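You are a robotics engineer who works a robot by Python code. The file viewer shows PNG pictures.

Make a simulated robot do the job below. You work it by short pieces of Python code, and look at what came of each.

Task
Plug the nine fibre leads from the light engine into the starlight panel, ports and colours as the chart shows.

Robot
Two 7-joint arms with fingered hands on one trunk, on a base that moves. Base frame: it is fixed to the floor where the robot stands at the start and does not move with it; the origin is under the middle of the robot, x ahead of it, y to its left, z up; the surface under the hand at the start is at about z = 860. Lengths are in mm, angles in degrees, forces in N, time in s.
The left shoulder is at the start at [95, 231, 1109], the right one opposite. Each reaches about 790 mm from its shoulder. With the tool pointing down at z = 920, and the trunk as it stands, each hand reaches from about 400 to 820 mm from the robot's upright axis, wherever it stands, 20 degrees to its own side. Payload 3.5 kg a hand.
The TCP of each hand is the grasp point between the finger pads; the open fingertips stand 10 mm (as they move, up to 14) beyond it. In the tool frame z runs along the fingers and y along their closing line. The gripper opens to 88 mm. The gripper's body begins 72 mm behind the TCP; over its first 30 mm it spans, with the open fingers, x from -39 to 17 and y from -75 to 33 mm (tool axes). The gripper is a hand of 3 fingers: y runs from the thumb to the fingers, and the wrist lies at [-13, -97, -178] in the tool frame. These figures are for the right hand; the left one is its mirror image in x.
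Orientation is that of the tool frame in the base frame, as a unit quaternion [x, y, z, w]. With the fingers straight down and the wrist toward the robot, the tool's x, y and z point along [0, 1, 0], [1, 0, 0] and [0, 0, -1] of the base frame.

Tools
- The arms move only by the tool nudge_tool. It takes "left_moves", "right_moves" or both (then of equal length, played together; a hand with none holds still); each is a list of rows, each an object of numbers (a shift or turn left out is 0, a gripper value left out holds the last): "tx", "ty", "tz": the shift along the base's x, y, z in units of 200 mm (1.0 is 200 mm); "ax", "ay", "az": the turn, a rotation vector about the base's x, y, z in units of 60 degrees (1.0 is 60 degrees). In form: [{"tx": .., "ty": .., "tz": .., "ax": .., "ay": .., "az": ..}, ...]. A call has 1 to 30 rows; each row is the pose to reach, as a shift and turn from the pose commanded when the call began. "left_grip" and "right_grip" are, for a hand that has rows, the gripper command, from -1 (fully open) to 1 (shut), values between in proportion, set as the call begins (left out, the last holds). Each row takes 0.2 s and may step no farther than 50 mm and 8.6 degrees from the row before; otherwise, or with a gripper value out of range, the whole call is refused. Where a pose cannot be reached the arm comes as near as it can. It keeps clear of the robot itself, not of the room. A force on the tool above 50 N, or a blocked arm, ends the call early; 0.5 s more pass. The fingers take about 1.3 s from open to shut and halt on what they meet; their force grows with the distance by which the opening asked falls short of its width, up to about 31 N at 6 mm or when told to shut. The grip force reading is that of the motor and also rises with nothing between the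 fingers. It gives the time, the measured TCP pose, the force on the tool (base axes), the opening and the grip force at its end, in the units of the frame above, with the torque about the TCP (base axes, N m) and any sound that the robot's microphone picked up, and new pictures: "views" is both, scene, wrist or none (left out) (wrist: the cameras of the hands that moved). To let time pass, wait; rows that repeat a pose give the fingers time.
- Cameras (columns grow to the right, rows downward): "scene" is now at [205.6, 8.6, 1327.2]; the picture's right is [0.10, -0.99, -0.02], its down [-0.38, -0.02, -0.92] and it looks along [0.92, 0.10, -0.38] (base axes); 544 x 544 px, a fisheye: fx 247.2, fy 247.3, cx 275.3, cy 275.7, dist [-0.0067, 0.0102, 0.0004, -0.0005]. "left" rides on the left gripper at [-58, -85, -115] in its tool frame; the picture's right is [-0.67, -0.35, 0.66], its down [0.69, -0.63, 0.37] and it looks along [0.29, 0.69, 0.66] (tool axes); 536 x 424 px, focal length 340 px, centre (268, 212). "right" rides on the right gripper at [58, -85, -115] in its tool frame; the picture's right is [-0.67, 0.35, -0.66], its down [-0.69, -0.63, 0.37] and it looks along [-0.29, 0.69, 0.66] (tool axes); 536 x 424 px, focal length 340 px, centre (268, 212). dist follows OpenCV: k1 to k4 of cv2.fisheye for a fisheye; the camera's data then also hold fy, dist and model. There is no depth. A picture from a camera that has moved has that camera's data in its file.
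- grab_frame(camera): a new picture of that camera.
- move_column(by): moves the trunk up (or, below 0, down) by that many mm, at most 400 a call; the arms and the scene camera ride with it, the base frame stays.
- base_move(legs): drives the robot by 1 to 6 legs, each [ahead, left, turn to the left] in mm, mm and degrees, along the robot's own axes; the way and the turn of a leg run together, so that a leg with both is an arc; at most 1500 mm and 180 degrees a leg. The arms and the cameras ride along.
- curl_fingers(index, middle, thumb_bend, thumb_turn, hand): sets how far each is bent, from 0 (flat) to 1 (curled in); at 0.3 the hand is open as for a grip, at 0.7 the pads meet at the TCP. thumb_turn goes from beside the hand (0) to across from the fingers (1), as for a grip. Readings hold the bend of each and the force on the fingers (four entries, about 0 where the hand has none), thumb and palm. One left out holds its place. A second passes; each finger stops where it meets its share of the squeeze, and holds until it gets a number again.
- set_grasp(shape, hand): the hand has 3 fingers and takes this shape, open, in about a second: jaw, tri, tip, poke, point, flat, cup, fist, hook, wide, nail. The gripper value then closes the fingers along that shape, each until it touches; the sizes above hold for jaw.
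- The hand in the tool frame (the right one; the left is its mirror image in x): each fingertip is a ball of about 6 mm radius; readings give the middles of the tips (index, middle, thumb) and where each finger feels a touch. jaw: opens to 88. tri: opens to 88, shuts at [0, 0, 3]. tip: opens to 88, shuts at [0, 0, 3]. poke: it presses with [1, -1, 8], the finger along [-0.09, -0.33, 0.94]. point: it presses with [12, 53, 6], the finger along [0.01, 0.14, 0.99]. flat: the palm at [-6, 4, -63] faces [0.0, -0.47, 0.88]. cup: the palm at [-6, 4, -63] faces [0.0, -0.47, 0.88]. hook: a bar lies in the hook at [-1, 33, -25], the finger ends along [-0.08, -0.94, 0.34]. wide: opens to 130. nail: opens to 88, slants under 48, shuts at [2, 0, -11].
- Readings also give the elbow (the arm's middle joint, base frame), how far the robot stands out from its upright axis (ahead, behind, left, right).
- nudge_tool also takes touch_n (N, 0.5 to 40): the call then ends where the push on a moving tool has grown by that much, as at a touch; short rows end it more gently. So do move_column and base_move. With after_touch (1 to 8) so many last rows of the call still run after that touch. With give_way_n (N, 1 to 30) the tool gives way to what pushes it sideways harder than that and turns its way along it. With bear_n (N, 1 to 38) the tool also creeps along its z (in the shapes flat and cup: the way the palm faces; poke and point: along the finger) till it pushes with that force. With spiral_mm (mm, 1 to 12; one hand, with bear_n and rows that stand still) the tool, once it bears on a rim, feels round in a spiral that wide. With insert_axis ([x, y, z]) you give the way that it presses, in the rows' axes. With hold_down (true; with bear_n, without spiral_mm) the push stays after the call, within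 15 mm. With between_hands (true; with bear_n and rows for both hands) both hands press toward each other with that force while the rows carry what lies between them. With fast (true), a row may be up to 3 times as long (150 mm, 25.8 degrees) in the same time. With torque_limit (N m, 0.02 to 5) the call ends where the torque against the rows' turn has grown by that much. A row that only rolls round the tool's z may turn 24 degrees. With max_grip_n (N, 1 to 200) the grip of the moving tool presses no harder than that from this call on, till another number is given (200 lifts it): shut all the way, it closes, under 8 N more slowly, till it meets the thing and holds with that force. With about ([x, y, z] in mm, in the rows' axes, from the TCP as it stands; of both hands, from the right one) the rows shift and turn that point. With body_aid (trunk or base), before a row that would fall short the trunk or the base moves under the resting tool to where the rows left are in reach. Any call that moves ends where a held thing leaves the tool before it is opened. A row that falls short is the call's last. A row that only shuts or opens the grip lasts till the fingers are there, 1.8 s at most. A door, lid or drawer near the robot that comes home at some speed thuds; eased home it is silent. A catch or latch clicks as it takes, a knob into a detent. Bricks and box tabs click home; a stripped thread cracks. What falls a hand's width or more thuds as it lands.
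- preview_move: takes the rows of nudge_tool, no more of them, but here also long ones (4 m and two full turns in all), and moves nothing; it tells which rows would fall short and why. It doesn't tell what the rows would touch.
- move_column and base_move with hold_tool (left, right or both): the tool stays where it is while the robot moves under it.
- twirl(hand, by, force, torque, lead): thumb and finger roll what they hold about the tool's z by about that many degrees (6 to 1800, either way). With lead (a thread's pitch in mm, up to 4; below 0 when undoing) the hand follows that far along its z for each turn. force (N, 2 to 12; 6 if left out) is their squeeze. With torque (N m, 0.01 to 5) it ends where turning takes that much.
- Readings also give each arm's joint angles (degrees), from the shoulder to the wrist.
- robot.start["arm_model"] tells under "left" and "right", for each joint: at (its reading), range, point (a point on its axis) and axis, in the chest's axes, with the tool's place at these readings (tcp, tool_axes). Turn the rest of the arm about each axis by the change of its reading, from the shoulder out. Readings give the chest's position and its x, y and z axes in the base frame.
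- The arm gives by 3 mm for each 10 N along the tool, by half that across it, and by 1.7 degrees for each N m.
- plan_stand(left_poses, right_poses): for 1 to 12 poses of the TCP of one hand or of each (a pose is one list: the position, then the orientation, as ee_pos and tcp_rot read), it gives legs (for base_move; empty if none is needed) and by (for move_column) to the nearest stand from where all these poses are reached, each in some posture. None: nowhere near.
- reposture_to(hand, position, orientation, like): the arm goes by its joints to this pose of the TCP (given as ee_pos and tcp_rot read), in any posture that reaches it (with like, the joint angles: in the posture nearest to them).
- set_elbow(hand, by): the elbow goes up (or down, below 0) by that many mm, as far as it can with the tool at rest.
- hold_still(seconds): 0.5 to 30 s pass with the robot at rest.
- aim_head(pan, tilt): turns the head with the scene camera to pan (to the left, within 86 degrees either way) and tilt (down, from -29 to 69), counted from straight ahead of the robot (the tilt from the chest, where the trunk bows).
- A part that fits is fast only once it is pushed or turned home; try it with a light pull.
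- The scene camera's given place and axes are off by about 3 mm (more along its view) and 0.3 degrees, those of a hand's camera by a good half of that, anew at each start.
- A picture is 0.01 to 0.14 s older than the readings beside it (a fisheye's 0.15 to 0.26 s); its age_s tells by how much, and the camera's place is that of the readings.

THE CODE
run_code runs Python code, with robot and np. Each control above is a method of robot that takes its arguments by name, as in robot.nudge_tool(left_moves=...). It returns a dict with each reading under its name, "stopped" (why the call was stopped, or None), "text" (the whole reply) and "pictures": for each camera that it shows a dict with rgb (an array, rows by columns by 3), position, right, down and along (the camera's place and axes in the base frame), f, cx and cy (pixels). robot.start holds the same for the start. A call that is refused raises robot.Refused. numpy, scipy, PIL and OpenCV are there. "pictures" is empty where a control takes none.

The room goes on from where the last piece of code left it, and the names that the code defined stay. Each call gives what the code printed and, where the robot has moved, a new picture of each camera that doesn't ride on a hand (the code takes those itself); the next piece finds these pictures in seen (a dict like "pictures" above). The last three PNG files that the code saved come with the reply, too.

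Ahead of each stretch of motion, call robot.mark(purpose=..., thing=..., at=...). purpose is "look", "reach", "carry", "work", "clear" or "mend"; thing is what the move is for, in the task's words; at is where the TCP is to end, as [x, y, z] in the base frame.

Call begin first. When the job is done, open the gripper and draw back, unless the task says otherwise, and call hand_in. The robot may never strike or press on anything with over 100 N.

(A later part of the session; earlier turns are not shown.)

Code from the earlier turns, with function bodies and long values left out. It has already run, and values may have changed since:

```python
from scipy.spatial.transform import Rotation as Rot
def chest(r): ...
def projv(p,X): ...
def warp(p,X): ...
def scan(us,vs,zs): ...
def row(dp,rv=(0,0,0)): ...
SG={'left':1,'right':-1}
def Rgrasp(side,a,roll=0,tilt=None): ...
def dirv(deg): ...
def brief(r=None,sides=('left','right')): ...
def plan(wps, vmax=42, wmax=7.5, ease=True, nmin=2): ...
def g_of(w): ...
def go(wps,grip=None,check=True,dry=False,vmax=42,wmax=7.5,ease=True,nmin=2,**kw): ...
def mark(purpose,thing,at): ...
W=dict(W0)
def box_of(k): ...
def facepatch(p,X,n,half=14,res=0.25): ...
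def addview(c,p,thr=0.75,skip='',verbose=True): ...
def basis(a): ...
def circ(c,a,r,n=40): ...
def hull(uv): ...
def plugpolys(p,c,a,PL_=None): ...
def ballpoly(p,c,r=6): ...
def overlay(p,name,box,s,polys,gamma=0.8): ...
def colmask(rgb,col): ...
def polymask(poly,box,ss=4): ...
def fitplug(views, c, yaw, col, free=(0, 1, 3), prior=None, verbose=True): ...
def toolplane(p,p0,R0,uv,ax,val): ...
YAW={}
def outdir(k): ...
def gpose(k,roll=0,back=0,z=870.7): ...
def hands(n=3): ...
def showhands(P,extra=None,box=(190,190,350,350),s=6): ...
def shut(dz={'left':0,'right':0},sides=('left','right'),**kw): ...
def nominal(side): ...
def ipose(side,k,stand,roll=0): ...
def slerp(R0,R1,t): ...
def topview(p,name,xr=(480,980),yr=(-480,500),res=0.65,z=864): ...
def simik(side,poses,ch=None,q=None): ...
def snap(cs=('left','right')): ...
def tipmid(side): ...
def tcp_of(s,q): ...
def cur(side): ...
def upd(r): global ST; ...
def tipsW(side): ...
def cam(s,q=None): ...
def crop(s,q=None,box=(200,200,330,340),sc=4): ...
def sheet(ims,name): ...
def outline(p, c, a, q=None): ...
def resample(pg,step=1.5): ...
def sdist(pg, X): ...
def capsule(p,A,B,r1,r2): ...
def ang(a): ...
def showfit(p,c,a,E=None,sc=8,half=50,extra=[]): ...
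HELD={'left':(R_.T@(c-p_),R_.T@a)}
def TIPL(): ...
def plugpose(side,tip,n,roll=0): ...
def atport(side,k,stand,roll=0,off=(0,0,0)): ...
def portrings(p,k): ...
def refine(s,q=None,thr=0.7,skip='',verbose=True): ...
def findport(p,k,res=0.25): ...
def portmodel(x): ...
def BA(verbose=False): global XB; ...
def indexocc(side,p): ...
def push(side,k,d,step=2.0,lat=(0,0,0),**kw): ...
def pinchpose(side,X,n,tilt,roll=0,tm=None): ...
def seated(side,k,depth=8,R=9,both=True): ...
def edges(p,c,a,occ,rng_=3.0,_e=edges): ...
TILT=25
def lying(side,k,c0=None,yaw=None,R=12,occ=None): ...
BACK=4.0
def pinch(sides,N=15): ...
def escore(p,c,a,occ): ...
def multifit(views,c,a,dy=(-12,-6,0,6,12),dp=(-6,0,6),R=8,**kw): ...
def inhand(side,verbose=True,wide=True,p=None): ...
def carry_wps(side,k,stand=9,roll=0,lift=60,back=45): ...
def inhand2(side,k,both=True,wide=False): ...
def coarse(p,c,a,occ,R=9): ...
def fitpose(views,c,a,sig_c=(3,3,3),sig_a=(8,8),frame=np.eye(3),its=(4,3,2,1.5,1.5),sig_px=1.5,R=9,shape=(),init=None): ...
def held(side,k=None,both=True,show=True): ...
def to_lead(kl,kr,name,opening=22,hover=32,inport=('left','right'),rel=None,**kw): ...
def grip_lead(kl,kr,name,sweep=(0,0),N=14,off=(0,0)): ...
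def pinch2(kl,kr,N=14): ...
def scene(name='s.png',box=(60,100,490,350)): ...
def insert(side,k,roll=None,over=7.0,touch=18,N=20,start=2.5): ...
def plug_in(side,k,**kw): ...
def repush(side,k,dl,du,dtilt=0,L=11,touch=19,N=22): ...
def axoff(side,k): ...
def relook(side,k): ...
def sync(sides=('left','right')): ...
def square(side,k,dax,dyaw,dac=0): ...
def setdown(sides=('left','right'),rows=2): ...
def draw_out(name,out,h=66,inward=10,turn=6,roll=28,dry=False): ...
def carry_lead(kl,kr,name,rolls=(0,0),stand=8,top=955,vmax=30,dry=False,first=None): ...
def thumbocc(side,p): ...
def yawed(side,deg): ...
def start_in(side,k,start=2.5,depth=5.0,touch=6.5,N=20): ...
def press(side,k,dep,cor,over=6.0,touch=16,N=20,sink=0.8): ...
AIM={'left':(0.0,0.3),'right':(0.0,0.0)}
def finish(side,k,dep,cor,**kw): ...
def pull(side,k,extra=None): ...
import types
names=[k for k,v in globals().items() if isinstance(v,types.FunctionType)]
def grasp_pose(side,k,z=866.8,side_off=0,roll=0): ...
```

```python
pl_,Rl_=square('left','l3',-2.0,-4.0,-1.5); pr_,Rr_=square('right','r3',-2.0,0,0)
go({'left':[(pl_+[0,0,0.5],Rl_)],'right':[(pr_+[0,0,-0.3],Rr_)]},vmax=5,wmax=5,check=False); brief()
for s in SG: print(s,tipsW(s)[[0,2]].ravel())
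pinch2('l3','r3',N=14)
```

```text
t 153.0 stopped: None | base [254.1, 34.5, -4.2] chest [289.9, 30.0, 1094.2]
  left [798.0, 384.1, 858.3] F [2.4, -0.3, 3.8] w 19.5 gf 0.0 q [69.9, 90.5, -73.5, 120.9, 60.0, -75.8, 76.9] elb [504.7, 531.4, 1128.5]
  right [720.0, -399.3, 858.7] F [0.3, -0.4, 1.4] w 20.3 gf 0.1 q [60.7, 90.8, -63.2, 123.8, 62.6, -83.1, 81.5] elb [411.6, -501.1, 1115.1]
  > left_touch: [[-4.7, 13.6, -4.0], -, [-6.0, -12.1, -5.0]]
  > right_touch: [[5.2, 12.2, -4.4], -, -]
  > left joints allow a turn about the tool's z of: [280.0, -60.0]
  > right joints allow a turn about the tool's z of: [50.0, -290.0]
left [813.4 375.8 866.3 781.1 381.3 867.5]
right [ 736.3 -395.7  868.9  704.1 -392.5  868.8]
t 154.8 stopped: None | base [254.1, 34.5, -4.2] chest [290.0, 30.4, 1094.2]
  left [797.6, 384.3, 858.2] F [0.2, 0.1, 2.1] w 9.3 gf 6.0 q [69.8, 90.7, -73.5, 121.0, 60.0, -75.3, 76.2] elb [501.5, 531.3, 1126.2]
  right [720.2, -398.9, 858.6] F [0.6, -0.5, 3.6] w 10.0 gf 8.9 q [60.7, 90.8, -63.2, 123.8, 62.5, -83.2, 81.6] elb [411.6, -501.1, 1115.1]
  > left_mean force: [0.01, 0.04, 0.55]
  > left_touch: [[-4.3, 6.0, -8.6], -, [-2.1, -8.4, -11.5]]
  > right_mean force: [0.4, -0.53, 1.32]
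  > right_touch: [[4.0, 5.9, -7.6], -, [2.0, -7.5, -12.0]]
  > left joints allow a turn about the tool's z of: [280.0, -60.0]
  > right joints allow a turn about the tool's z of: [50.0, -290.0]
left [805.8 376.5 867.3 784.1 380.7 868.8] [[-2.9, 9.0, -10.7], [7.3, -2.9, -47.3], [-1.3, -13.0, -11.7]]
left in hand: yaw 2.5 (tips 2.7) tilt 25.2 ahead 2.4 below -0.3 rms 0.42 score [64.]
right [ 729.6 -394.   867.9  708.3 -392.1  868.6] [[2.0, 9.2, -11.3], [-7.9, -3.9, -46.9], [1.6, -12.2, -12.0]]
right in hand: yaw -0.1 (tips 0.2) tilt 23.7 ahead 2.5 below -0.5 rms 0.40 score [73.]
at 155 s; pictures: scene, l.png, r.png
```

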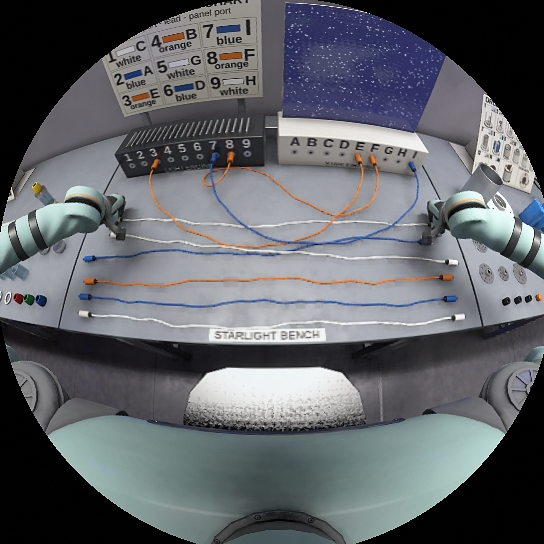

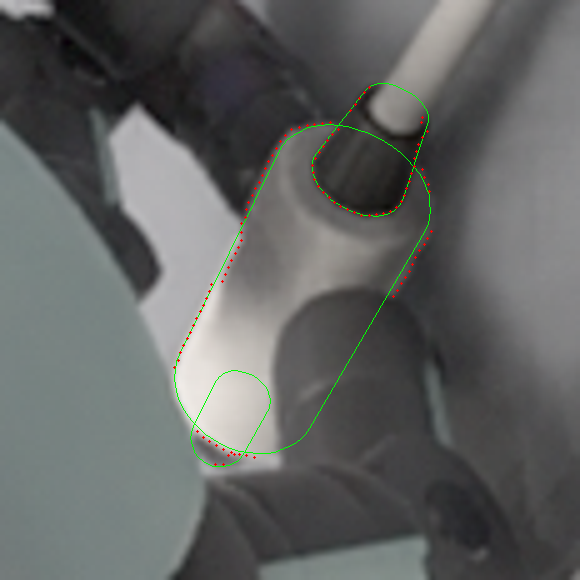

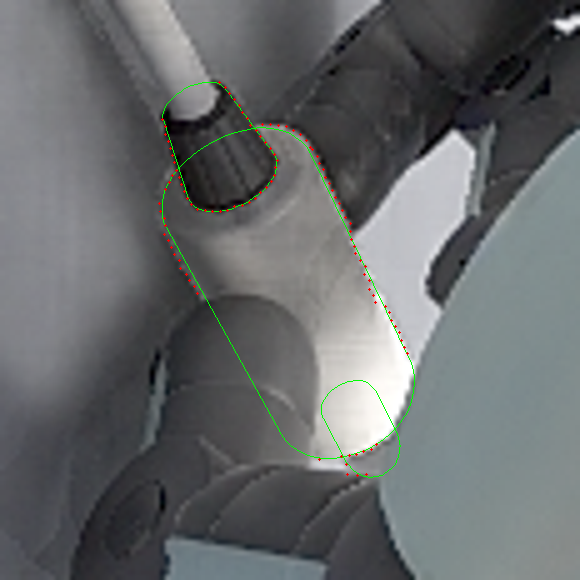

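```python
q=robot.grab_frame(camera='scene')['pictures']['scene']; topview(q,'t.png')
draw_out('white',(150,100),roll=32,dry=True)
```

```text
left [783. 385. 881.] [ 70.  93. -70. 123.  67. -78.  74.] err 0 elbow [ 492.  534. 1136.] wrist [ 682.  336. 1050.]
   left [708. 388. 909.] [ 75. 101. -68. 130.  92. -88.  63.] err 0 elbow [ 462.  540. 1165.] wrist [ 654.  338. 1098.]
   left [648. 386. 925.] [  77.  103.  -67.  134.  112. -101.   61.] err 0 elbow [ 452.  541. 1175.] wrist [ 639.  330. 1119.]
   right [ 710. -398.  880.] [ 62.  93. -61. 125.  69. -85.  79.] err 0 elbow [ 407. -500. 1126.] wrist [ 623. -327. 1049.]
   right [ 660. -392.  909.] [ 68.  97. -60. 127.  94. -96.  68.] err 0 elbow [ 397. -499. 1150.] wrist [ 620. -326. 1096.]
   right [ 621. -382.  924.] [  74.   96.  -62.  127.  114. -110.   66.] err 0 elbow [ 404. -496. 1156.] wrist [ 626. -317. 1117.]
8 rows; PREVIEW: every row is in reach
left fingertips at the last pose, as now bent (base frame): [[657.0, 376.0, 925.0], [665.0, 369.0, 964.0], [640.0, 381.0, 939.0]]
right fingertips at the last pose, as now bent (base frame): [[635.0, -375.0, 925.0], [643.0, -368.0, 963.0], [616.0, -375.0, 937.0]]
at 155 s; pictures: scene, t.png
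```

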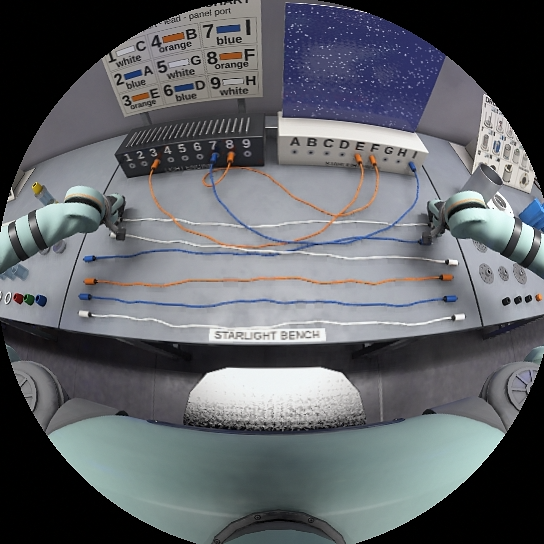

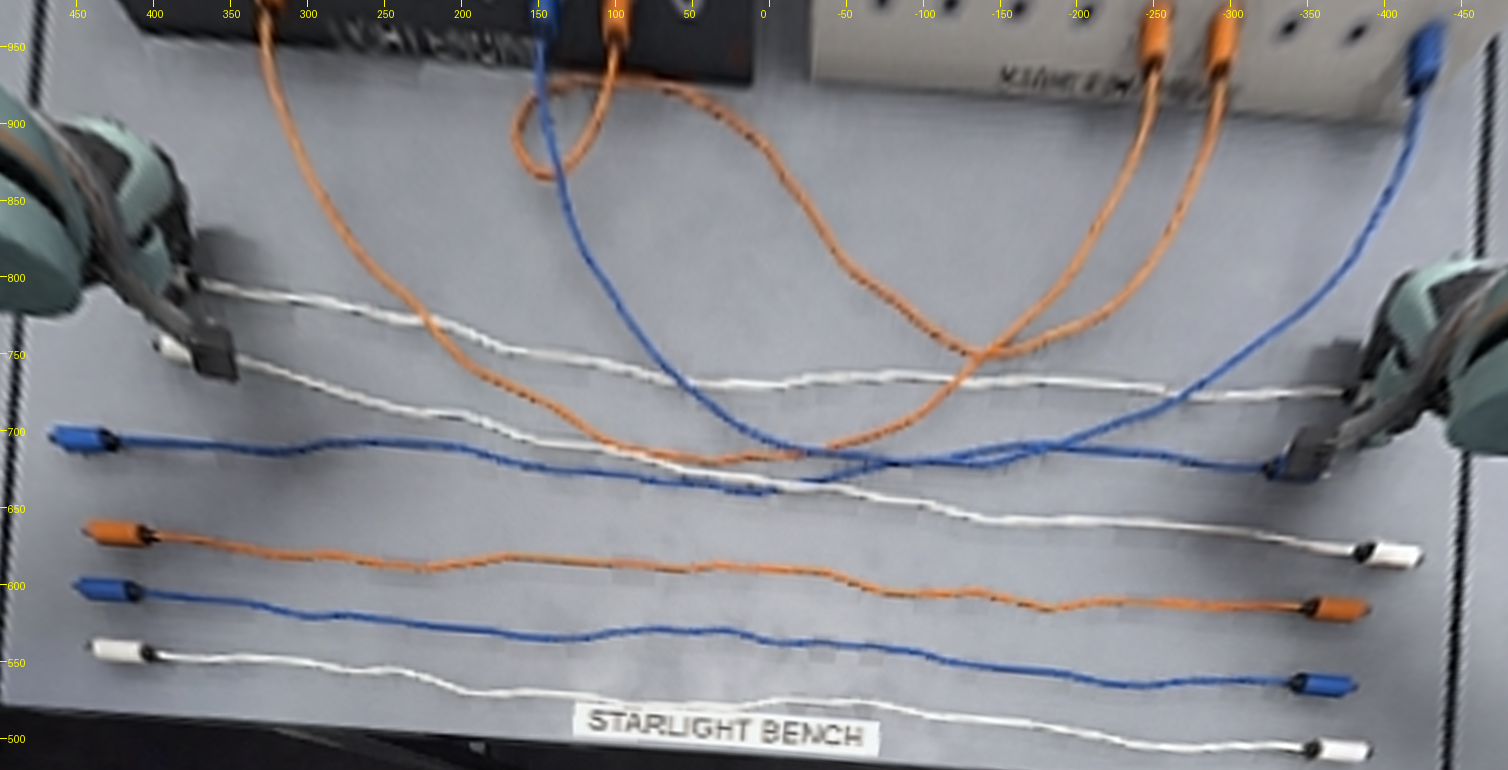

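```python
draw_out('white fibre lead (5-G)',(160,105),inward=6,roll=32)
for s in SG: held(s,show=False)
q=scene()
```

```text
t 156.9 stopped: None | base [254.1, 34.5, -4.2] chest [290.0, 30.3, 1094.1]
  left [637.9, 390.5, 924.5] F [0.9, 0.2, -0.1] w 8.1 gf 6.3 q [79.5, 106.5, -69.5, 136.5, 111.3, -98.9, 59.6] elb [438.8, 541.0, 1182.0]
  right [615.5, -386.1, 924.0] F [0.8, 0.2, -0.2] w 8.4 gf 6.2 q [73.4, 98.7, -61.5, 128.5, 112.8, -107.6, 65.5] elb [394.9, -498.7, 1157.9]
  > left_touch: [[-3.4, 4.8, -11.4], -, [-2.5, -8.1, -12.5]]
  > right_touch: [[3.8, 6.8, -10.2], -, [1.8, -7.5, -11.0]]
  > left joints allow a turn about the tool's z of: [80.0, -60.0]
  > right joints allow a turn about the tool's z of: [60.0, -80.0]
left in hand: yaw -1.1 (tips -1.1) tilt 20.2 ahead 4.0 below 0.3 rms 0.33 score [84.]
right in hand: yaw 0.3 (tips 0.0) tilt 20.7 ahead 3.1 below -0.6 rms 0.46 score [75.]
at 157 s; pictures: scene, s.png
```

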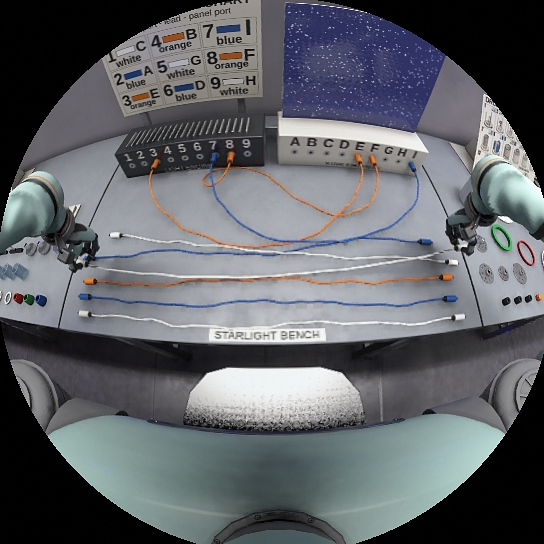

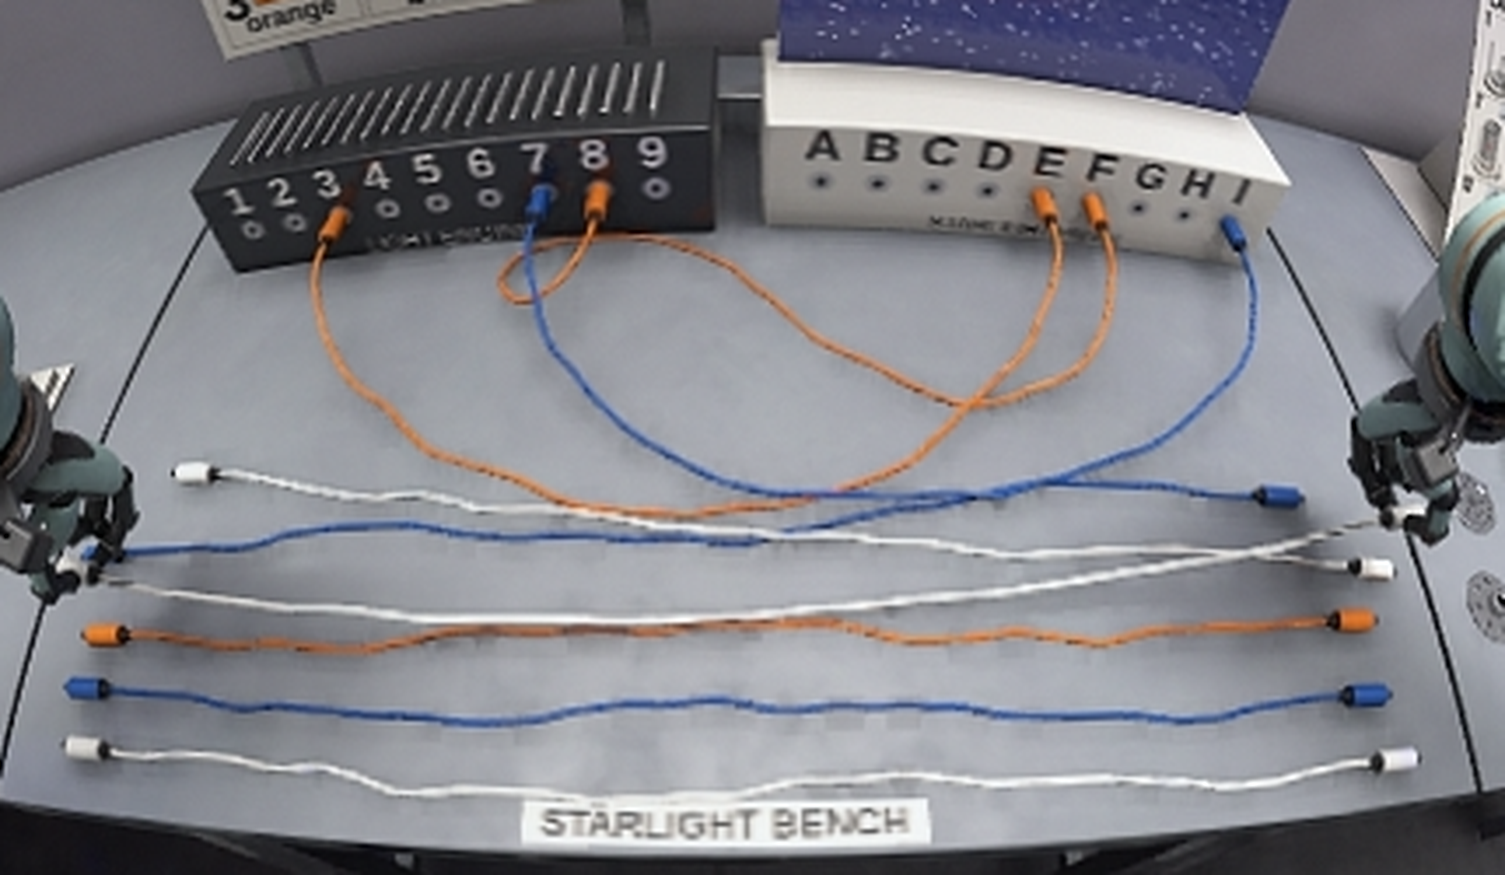

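```python
carry_lead('5','G','white fibre lead (5-G)',rolls=(0,0),top=970,first=(-5,0,42),dry=True)
carry_lead('5','G','white fibre lead (5-G)',rolls=(0,0),top=970,first=(-5,0,42))
held('left','5',both=False); held('right','G',both=False); q=scene()
```

```text
left [633. 391. 966.] [  82.  111.  -63.  136.  120. -100.   52.] err 0 elbow [ 416.  544. 1195.] wrist [ 618.  342. 1162.]
   left [746. 291. 970.] [ 79.  96. -58. 121. 117. -71.  -2.] err 0 elbow [ 485.  531. 1163.] wrist [ 691.  331. 1161.]
   left [883. 215. 914.] [ 73.  65. -52.  83. 127. -72. -50.] err 0 elbow [ 594.  457. 1068.] wrist [ 841.  312. 1087.]
   left [912. 207. 896.] [ 71.  56. -45.  71. 125. -78. -55.] err 0 elbow [ 612.  426. 1039.] wrist [ 873.  308. 1067.]
   right [ 611. -385.  965.] [  77.  103.  -58.  129.  119. -107.   58.] err 0 elbow [ 375. -497. 1178.] wrist [ 605. -326. 1159.]
   right [ 723. -337.  970.] [ 70.  96. -51. 114. 118. -73.  -8.] err 0 elbow [ 405. -496. 1153.] wrist [ 659. -362. 1161.]
   right [ 850. -306.  914.] [ 67.  67. -43.  76. 131. -79. -55.] err 0 elbow [ 510. -448. 1058.] wrist [ 790. -394. 1086.]
   right [ 881. -305.  896.] [ 67.  57. -36.  63. 127. -87. -60.] err 0 elbow [ 538. -418. 1031.] wrist [ 823. -398. 1066.]
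21 rows; PREVIEW: every row is in reach
left fingertips at the last pose, as now bent (base frame): [[904.0, 198.0, 903.0], [901.0, 210.0, 943.0], [906.0, 220.0, 905.0]]
right fingertips at the last pose, as now bent (base frame): [[875.0, -294.0, 904.0], [871.0, -305.0, 944.0], [874.0, -316.0, 905.0]]
t 162.1 stopped: None | base [254.1, 34.5, -4.2] chest [293.4, 29.9, 1092.4]
  left [910.6, 205.6, 893.0] F [0.5, -0.4, -0.8] w 7.9 gf 6.3 q [78.5, 61.8, -60.7, 73.6, 134.4, -68.6, -60.7] elb [611.1, 437.1, 1075.8]
  right [881.7, -305.5, 895.9] F [-0.7, 0.4, 0.2] w 7.9 gf 5.9 q [71.8, 62.3, -48.1, 66.2, 134.2, -79.0, -63.5] elb [534.0, -430.0, 1053.5]
  > left_touch: [[-2.1, 5.1, -10.1], -, [-1.7, -8.9, -10.9]]
  > right_touch: [[2.8, 6.0, -10.5], -, [2.2, -8.1, -10.9]]
  > left joints allow a turn about the tool's z of: [180.0, -40.0]
  > right joints allow a turn about the tool's z of: [50.0, -170.0]
left in hand: yaw -2.7 (tips -3.4) tilt 16.1 ahead 4.4 below -0.8 rms 0.39 score [75.] | tip-port (ax,left,up) [-7.9 -0.3 -0.1] ang [1.5 3.8] ports ABCD/
right in hand: yaw 0.0 (tips -0.2) tilt 18.2 ahead 2.2 below -0.4 rms 0.30 score [67.] | tip-port (ax,left,up) [-7.9 -0.9  0.6] ang [-0.6  2.4] ports 9ABCH/
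at 162 s; pictures: scene, l.png, r.png, s.png
```

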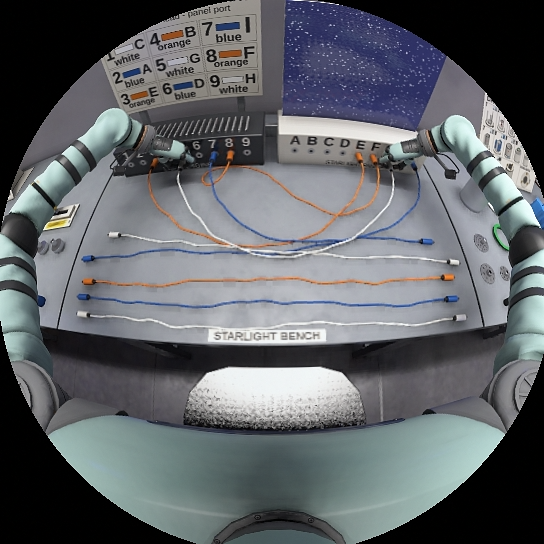

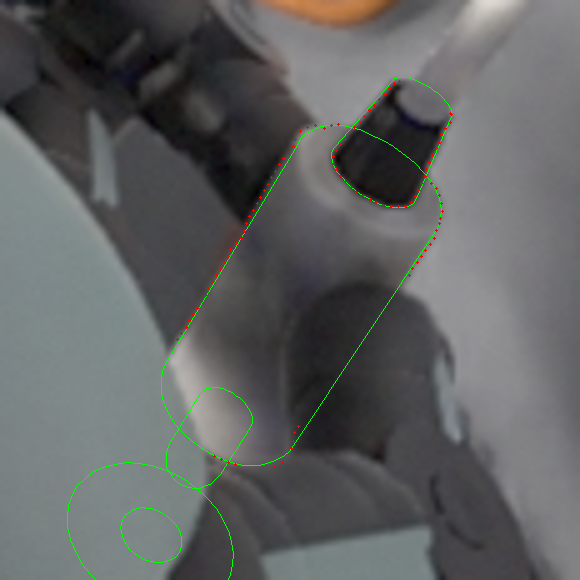

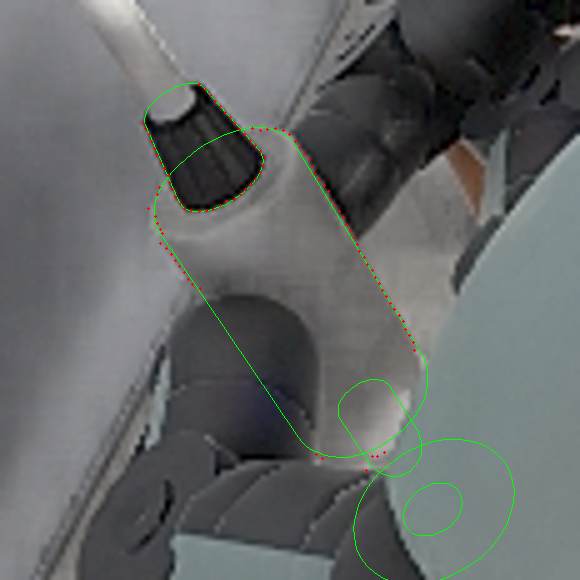

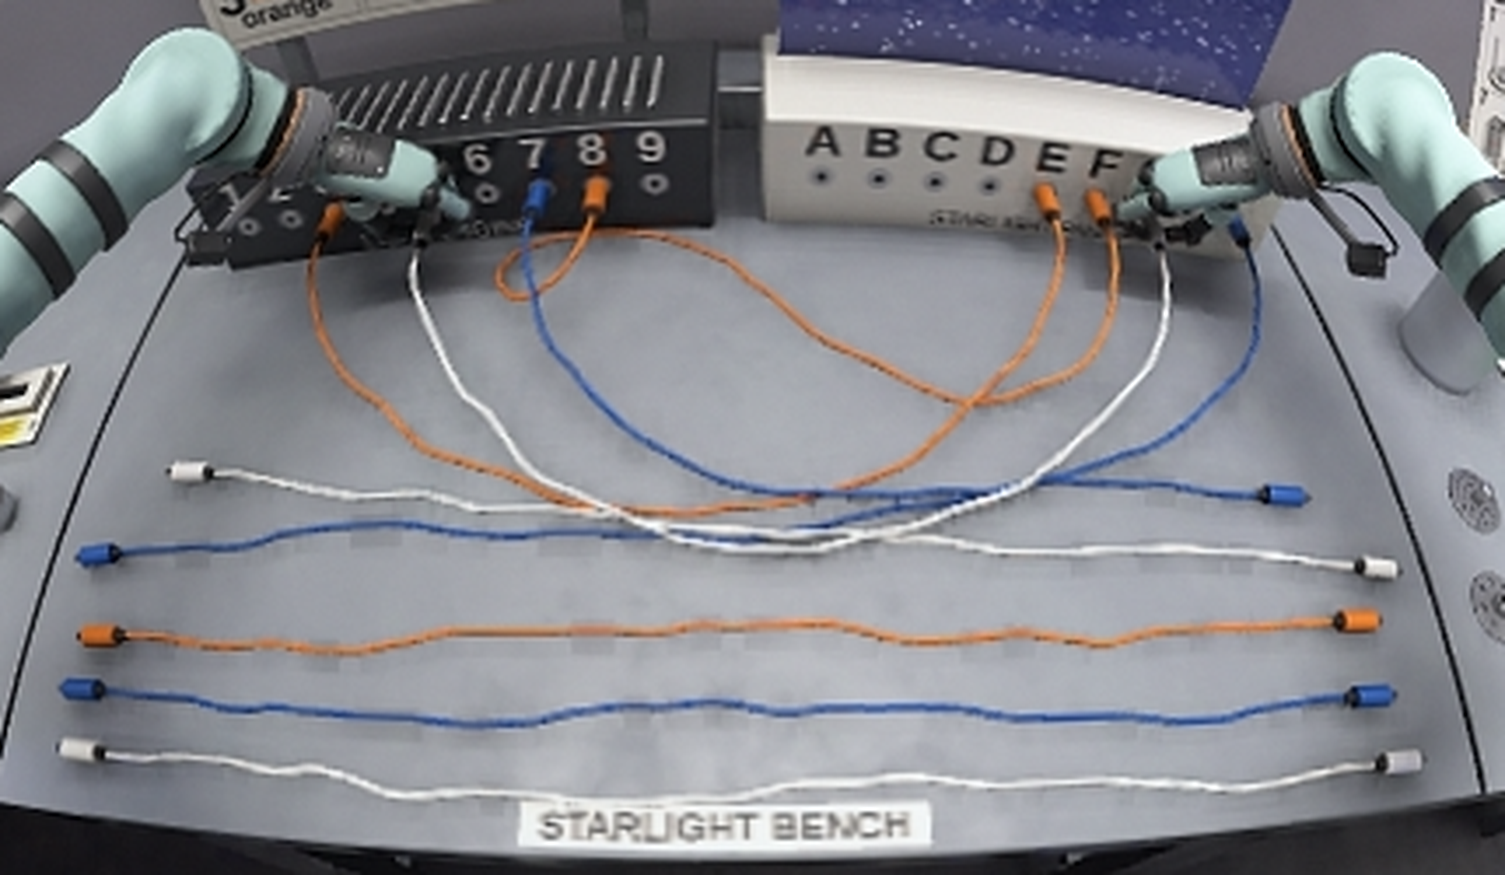

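```python
print(AIM)
dep,cor=start_in('left','5')
```

```text
{'left': (0.0, 0.3), 'right': (0.0, 0.0)}
t 163.8 stopped: None | base [254.1, 34.5, -4.2] chest [291.8, 29.7, 1093.0]
  left [922.2, 206.5, 897.9] F [-3.1, 0.8, 1.1] w 8.1 gf 19.9 q [81.5, 57.2, -61.1, 63.6, 139.6, -77.3, -61.3] elb [625.8, 413.9, 1071.5]
  > left_touch: [[-3.8, 5.2, -9.5], -, [-2.8, -8.4, -12.2]]
  > right_touch: [[2.7, 5.0, -9.8], -, [1.4, -7.4, -11.1]]
  > left joints allow a turn about the tool's z of: [50.0, -40.0]
left in hand: yaw 2.8 (tips 3.8) tilt 17.6 ahead 3.6 below 0.3 rms 0.35 score [56.] | tip-port (ax,left,up) [-6.  -0.8  1.8] ang [-5.4 -1.2] ports 49ABC/
   depth 1.9 angle error [-5.4 -1.2] lever 24.6 pinch off axis [1.1 2.5] -> corr [-2.3 -0.5]
at 164 s; pictures: scene, l.png
```

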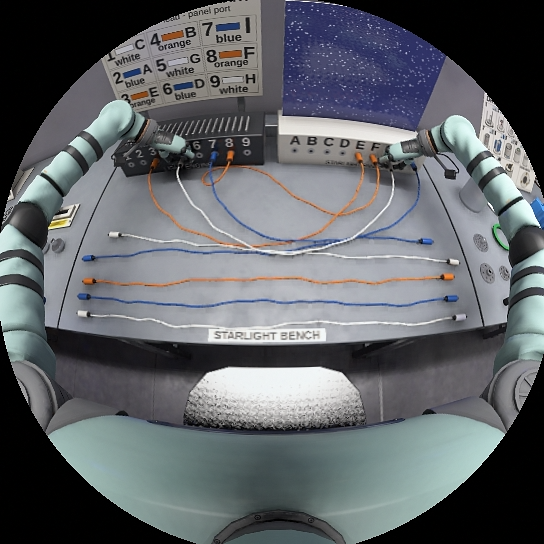

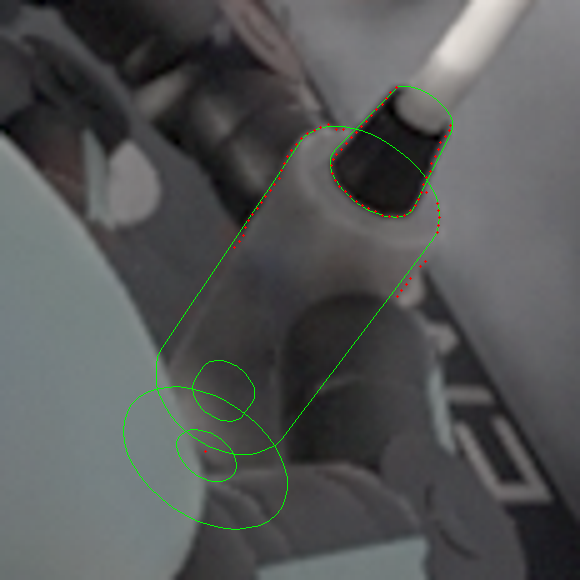

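```python
ok=finish('left','5',dep,cor); print(ok)
```

```text
t 166.0 stopped: None | base [254.0, 34.5, -4.2] chest [289.8, 30.1, 1092.0]
  left [931.5, 204.6, 894.2] F [-16.7, 2.0, -0.9] w 8.4 gf 19.9 q [82.4, 54.3, -60.9, 58.4, 139.9, -79.1, -62.8] elb [633.0, 398.8, 1071.7]
  > left_touch: [[-1.5, 5.6, -9.9], -, [-5.3, -7.8, -11.4]]
  > right_touch: [[2.0, 4.6, -10.1], -, [2.2, -7.9, -10.6]]
  > left joints allow a turn about the tool's z of: [30.0, -50.0]
  > heard: snap
pull left 5 6.0 N moved -3.4 
5 front face - port (ax,left,up) [-0.6 -0.4  0.5] ang [-1.1  1.3] rms 0.35 n 100
   pinch off axis [-17.6   0.1  -0.9]
True
at 167 s; pictures: scene, l.png
```

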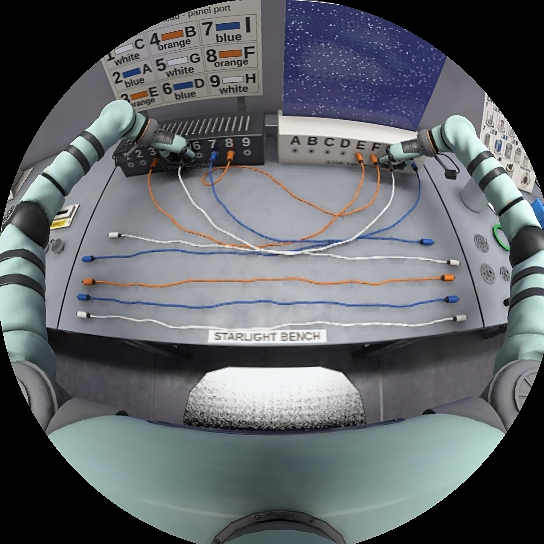

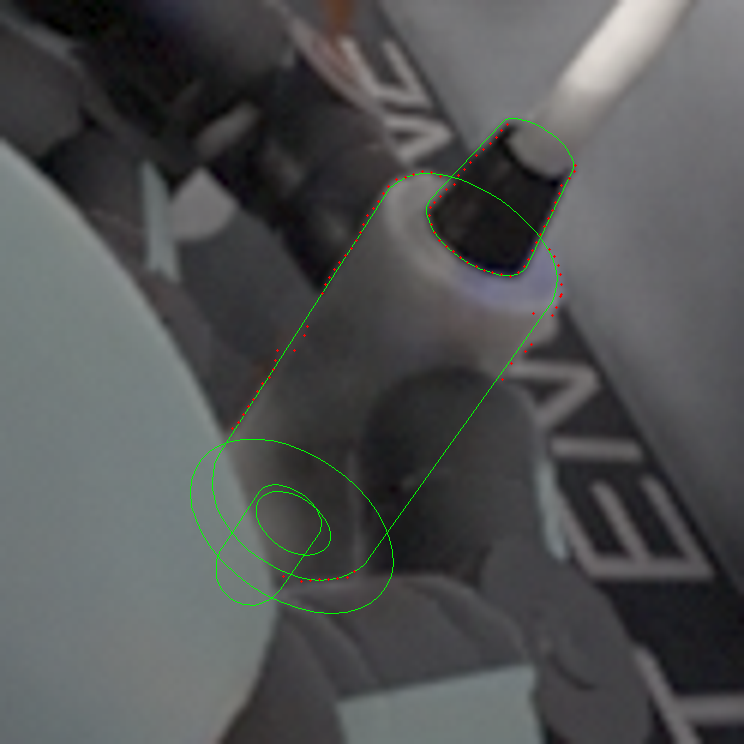

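```python
held('right','G',both=False,show=False)
dep,cor=start_in('right','G')
```

```text
right in hand: yaw -2.6 (tips -2.2) tilt 16.3 ahead 1.9 below -0.5 rms 0.29 score [73.] | tip-port (ax,left,up) [-8.2 -3.4  2.2] ang [-3.3  4.4] ports ABCH/
t 168.8 stopped: None | base [254.1, 34.5, -4.2] chest [293.5, 29.9, 1091.2]
  right [893.6, -303.5, 894.6] F [-5.6, -0.9, -0.3] w 8.9 gf 19.6 q [77.4, 56.0, -49.8, 53.0, 139.0, -90.0, -64.6] elb [559.5, -404.3, 1062.0]
  > left_touch: [[-2.5, 4.9, -10.9], -, [-1.0, -7.4, -11.1]]
  > right_touch: [[3.3, 6.1, -11.5], -, [2.8, -8.4, -11.5]]
  > right joints allow a turn about the tool's z of: [60.0, -20.0]
right in hand: yaw -5.2 (tips -4.4) tilt 18.2 ahead 2.0 below -0.7 rms 0.35 score [70.] | tip-port (ax,left,up) [-5.1  0.9 -0.3] ang [-2.7 -2. ] ports 9ABCH/
   depth 2.8 angle error [-2.7 -2. ] lever 22.2 pinch off axis [ 1.4 -0.5] -> corr [-1.1 -0.8]
at 169 s; pictures: scene, r.png
```

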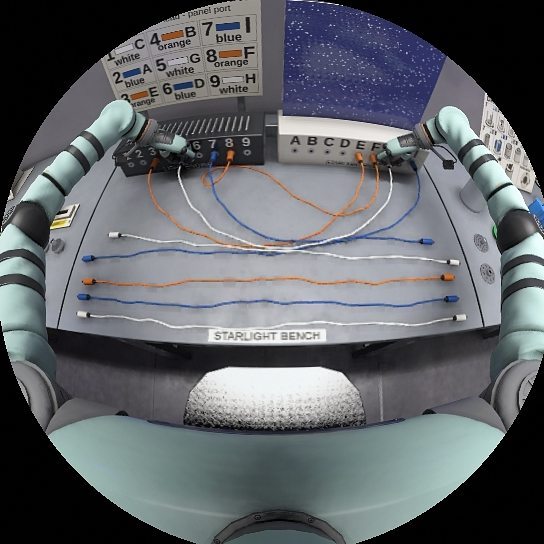

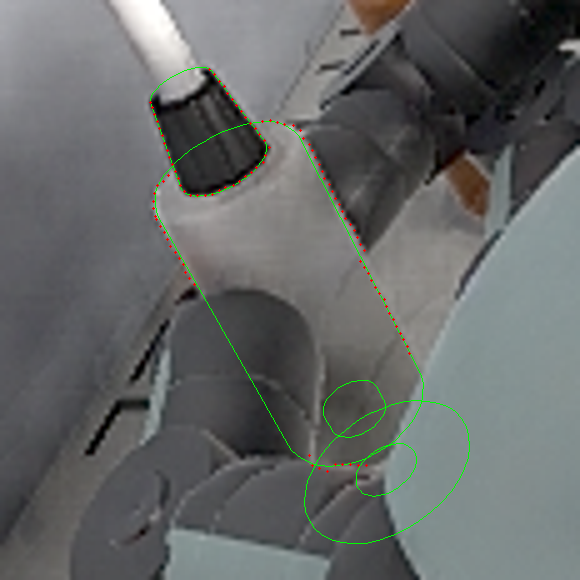

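```python
ok=finish('right','G',dep,cor*np.array([1,0.6])); print(ok)
```

```text
t 170.6 stopped: None | base [254.1, 34.5, -4.2] chest [290.7, 30.4, 1091.4]
  right [901.0, -304.9, 893.8] F [-17.7, -0.2, 1.6] w 8.7 gf 20.1 q [78.8, 53.6, -49.7, 47.7, 139.1, -91.7, -66.3] elb [571.9, -392.4, 1059.9]
  > left_touch: [[-3.2, 5.6, -10.4], -, [-0.7, -8.8, -11.0]]
  > right_touch: [[2.8, 6.5, -10.8], -, [4.1, -7.2, -11.8]]
  > right joints allow a turn about the tool's z of: [60.0, -20.0]
  > heard: snap
pull right G 8.1 N moved -5.4 
G front face - port (ax,left,up) [-0.8 -0.1 -0. ] ang [2.  1.8] rms 0.31 n 96
   pinch off axis [-18.1  -0.2  -0.9]
True
at 172 s; pictures: scene, r.png
```

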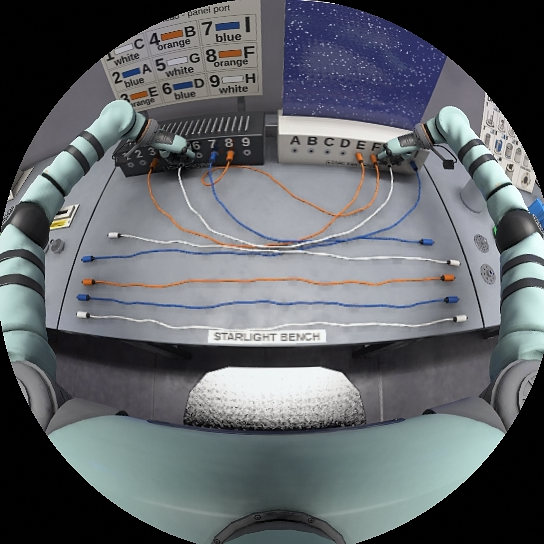

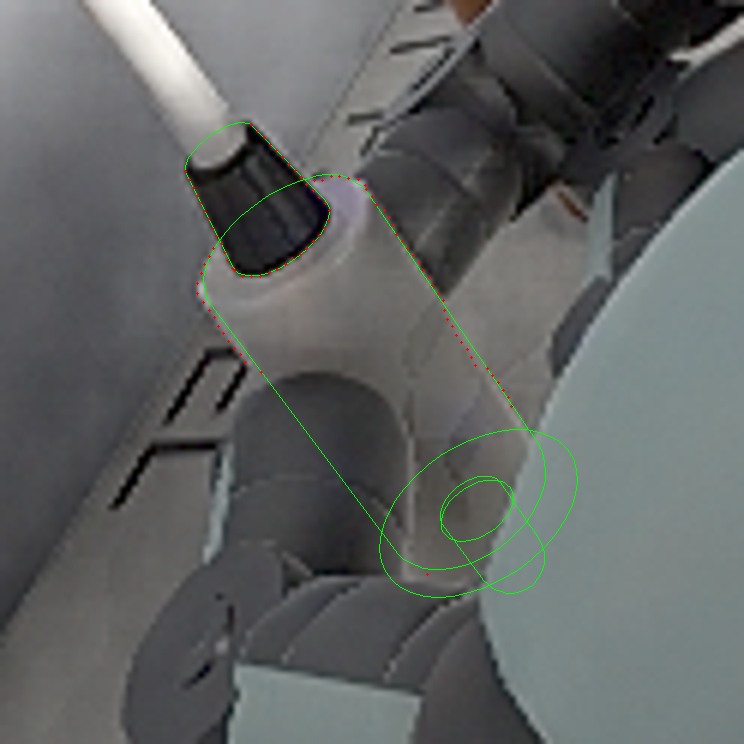

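```python
q=robot.grab_frame(camera='scene')['pictures']['scene']; topview(q,'t.png',xr=(480,800),yr=(-460,480),res=0.62)
for s,k in (('left','l4'),('right','r5')):
    p1,R1=grasp_pose(s,k); p0,R0=cur(s)
    simik(s,[((p0+p1)/2+[0,0,50],slerp(R0,R1,.55)),(p1+[0,0,32],R1),(p1,R1)])
to_lead_dry=None
```

```text
left [838. 288. 926.] [ 79.  88. -68. 113.  87. -55.  17.] err 0 elbow [ 528.  516. 1137.] wrist [ 738.  322. 1099.]
   left [748. 371. 890.] [ 70.  98. -69. 134.  66. -82.  81.] err 0 elbow [ 476.  539. 1148.] wrist [ 643.  323. 1056.]
   left [748. 371. 858.] [ 64.  95. -69. 133.  59. -81.  83.] err 0 elbow [ 484.  539. 1129.] wrist [ 643.  323. 1024.]
   right [ 756. -355.  926.] [ 61.  96. -51. 117.  89. -55.  15.] err 0 elbow [ 402. -502. 1137.] wrist [ 652. -366. 1100.]
   right [ 616. -404.  890.] [ -9. 142.  -9. 141.  49. -53. 111.] err 3 elbow [ 396. -411. 1297.] wrist [ 532. -331. 1057.]
   right [ 616. -404.  858.] [-24. 122.   8. 139.  53. -70. 102.] err 0 elbow [ 373. -477. 1217.] wrist [ 528. -329. 1024.]
at 172 s; pictures: t.png
```

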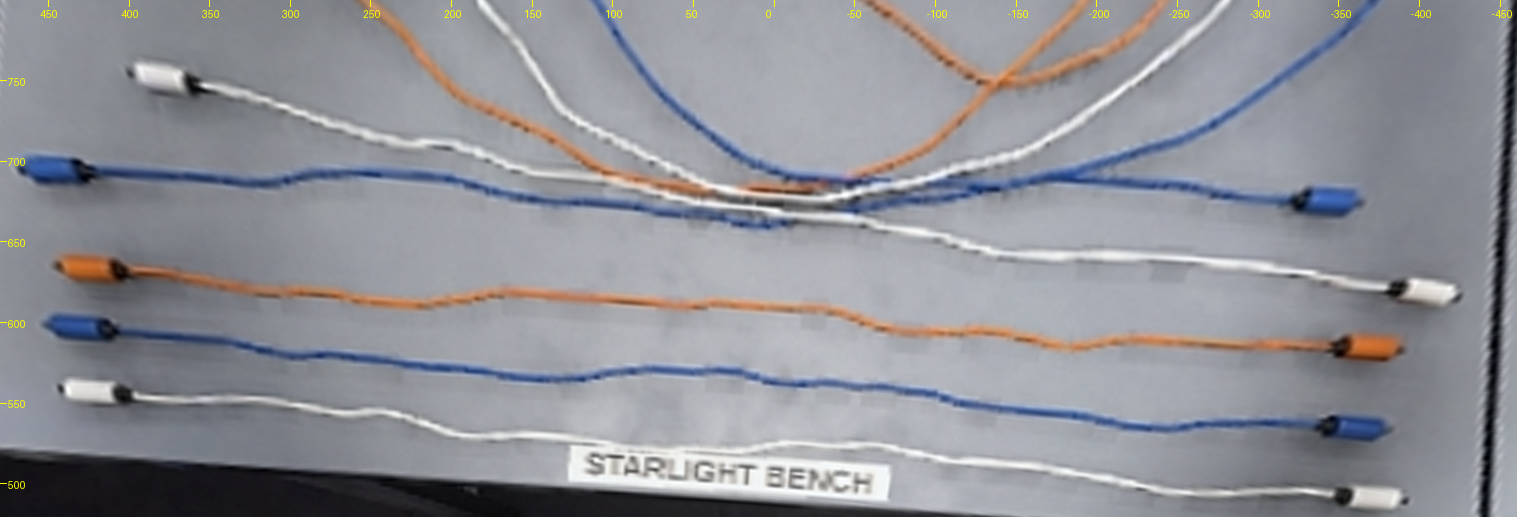

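```python
def P7(pR): return list(map(float,np.r_[pR[0],Rot.from_matrix(pR[1]).as_quat()]))
print(robot.start['chest position'],robot.start['chest axes'],robot.start.get('trunk travel left (down, up)'))
print([ (j['range']) for j in robot.start['arm_model']['left']['joints']] if 'joints' in robot.start['arm_model']['left'] else robot.start['arm_model']['left'])
HS=dict(HELD)
jobs=[('l4','r5','1','C',(-11,0)),('l5','r4','2','A',(-11,0)),('l6','r6','4','B',(-11,-11)),('l7','r7','6','D',(-11,-11)),('l8','r8','9','H',(-11,-11))]
for kl,kr,pl_,pr_,ro in jobs:
    a={}
    for s,k,pk,r_ in (('left',kl,pl_,ro[0]),('right',kr,pr_,ro[1])):
        g=grasp_pose(s,k); a[s+'_poses']=[P7(g),P7((g[0]+[0,0,32],g[1])),P7(atport(s,pk,-14,r_))]
    r=robot.plan_stand(**a); print(kl,r['text'])
```

```text
[37.1, -1.3, 1089.1] [[0.9765, 0.0001, -0.2157], [0.0, 1.0, 0.0006], [0.2157, -0.0006, 0.9765]] [-170.0, 285.0]
{'at': [129.39, 64.57, -67.86, 104.72, 132.14, -118.2, 109.64], 'range': [[-66.0, 170.0], [-23.0, 147.0], [-147.0, 147.0], [2.0, 144.0], [-164.0, 164.0], [-164.0, 164.0], [-172.0, 172.0]], 'point': [[36.2, 173.6, 0.5], [51.5, 231.4, 31.6], [98.6, 283.5, 88.5], [216.7, 381.5, 235.8], [246.6, 306.3, 287.4], [274.6, 125.0, 351.7], [316.5, 125.0, 316.1]], 'axis': [[0.0009, -0.9555, -0.295], [-0.637, -0.2279, 0.7364], [-0.5213, -0.5763, -0.6293], [0.804, -0.0846, -0.5885], [-0.1441, 0.9326, -0.3309], [-0.9096, 0.2904, -0.2972], [-0.7614, 0.0006, 0.6482]], 'slides': [False, False, False, False, False, False, False], 'tcp': [407.9, 112.2, 199.3], 'tool_axes': [[-0.0004, 1.0, -0.0014], [0.976, 0.0007, 0.218], [0.218, -0.0013, -0.976]]}
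l4 legs: [[75.0, 150.0, 0.0], [0.0, 0.0, 15.0]]
by: 0.0
l5 legs: []
by: -100.0
l6 legs: None
by: None
l7 legs: None
by: None
l8 legs: None
by: None
at 172 s; pictures: scene
```

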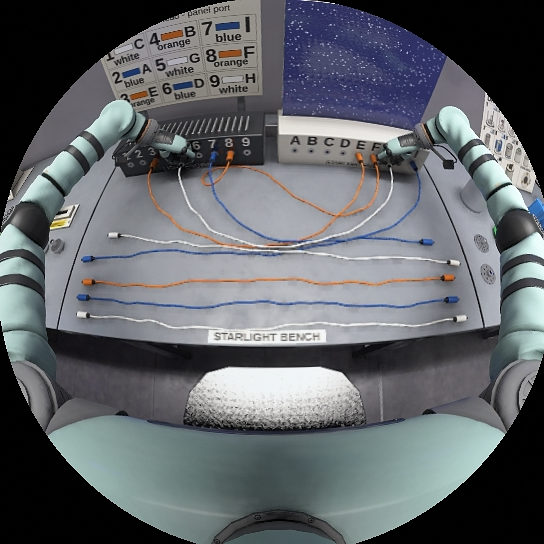

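```python
for kl,kr,pl_,pr_,ro in jobs:
    a={}; b={}
    for s,k,pk,r_ in (('left',kl,pl_,ro[0]),('right',kr,pr_,ro[1])):
        g=grasp_pose(s,k); a[s+'_poses']=[P7(g),P7((g[0]+[0,0,32],g[1]))]; b[s+'_poses']=[P7(atport(s,pk,-14,r_))]
    print(kl,'grasp',robot.plan_stand(**a)['text'].replace('\n',' '),'| ports',pl_,pr_,robot.plan_stand(**b)['text'].replace('\n',' '))
for r_ in (0,-8,-14):
    p1,R1=atport('left','1',-14,r_); p0,R0=cur('left')
    print(r_,robot.preview_move(left_moves=[row(p1-p0,Rot.from_matrix(R1@R0.T).as_rotvec())])['text'][:300])
    simik('left',[(p1,R1)])
```

```text
l4 grasp legs: [] by: 0.0 | ports 1 C legs: [[75.0, 75.0, 0.0]] by: 0.0
l5 grasp legs: [] by: 0.0 | ports 2 A legs: [[75.0, 75.0, 0.0]] by: 0.0
l6 grasp legs: [] by: 100.0 | ports 4 B legs: [[75.0, 0.0, 0.0]] by: 0.0
l7 grasp legs: [] by: 100.0 | ports 6 D legs: [[75.0, 0.0, 0.0]] by: 0.0
l8 grasp legs: [] by: 200.0 | ports 9 H legs: [[150.0, 0.0, 0.0]] by: 0.0
0 every row is in reach
left fingertips at the last pose, as now bent (base frame): [[939.0, 357.0, 905.0], [938.0, 367.0, 944.0], [940.0, 377.0, 906.0]]
   left [948. 365. 895.] [  76.   56.  -40.   36.  138. -100.  -72.] err 0 elbow [ 626.  419. 1059.] wrist [ 910.  463. 1069.]
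-8 every row is in reach
left fingertips at the last pose, as now bent (base frame): [[939.0, 357.0, 903.0], [937.0, 362.0, 944.0], [940.0, 377.0, 907.0]]
   left [948. 366. 895.] [ 77.  59. -46.  44. 133. -95. -69.] err 0 elbow [ 621.  428. 1065.] wrist [ 908.  440. 1080.]
-14 every row is in reach
left fingertips at the last pose, as now bent (base frame): [[939.0, 357.0, 902.0], [937.0, 358.0, 943.0], [940.0, 376.0, 908.0]]
   left [948. 368. 895.] [ 78.  60. -51.  49. 129. -92. -67.] err 0 elbow [ 619.  431. 1072.] wrist [ 906.  421. 1086.]
at 172 s; pictures: scene
```

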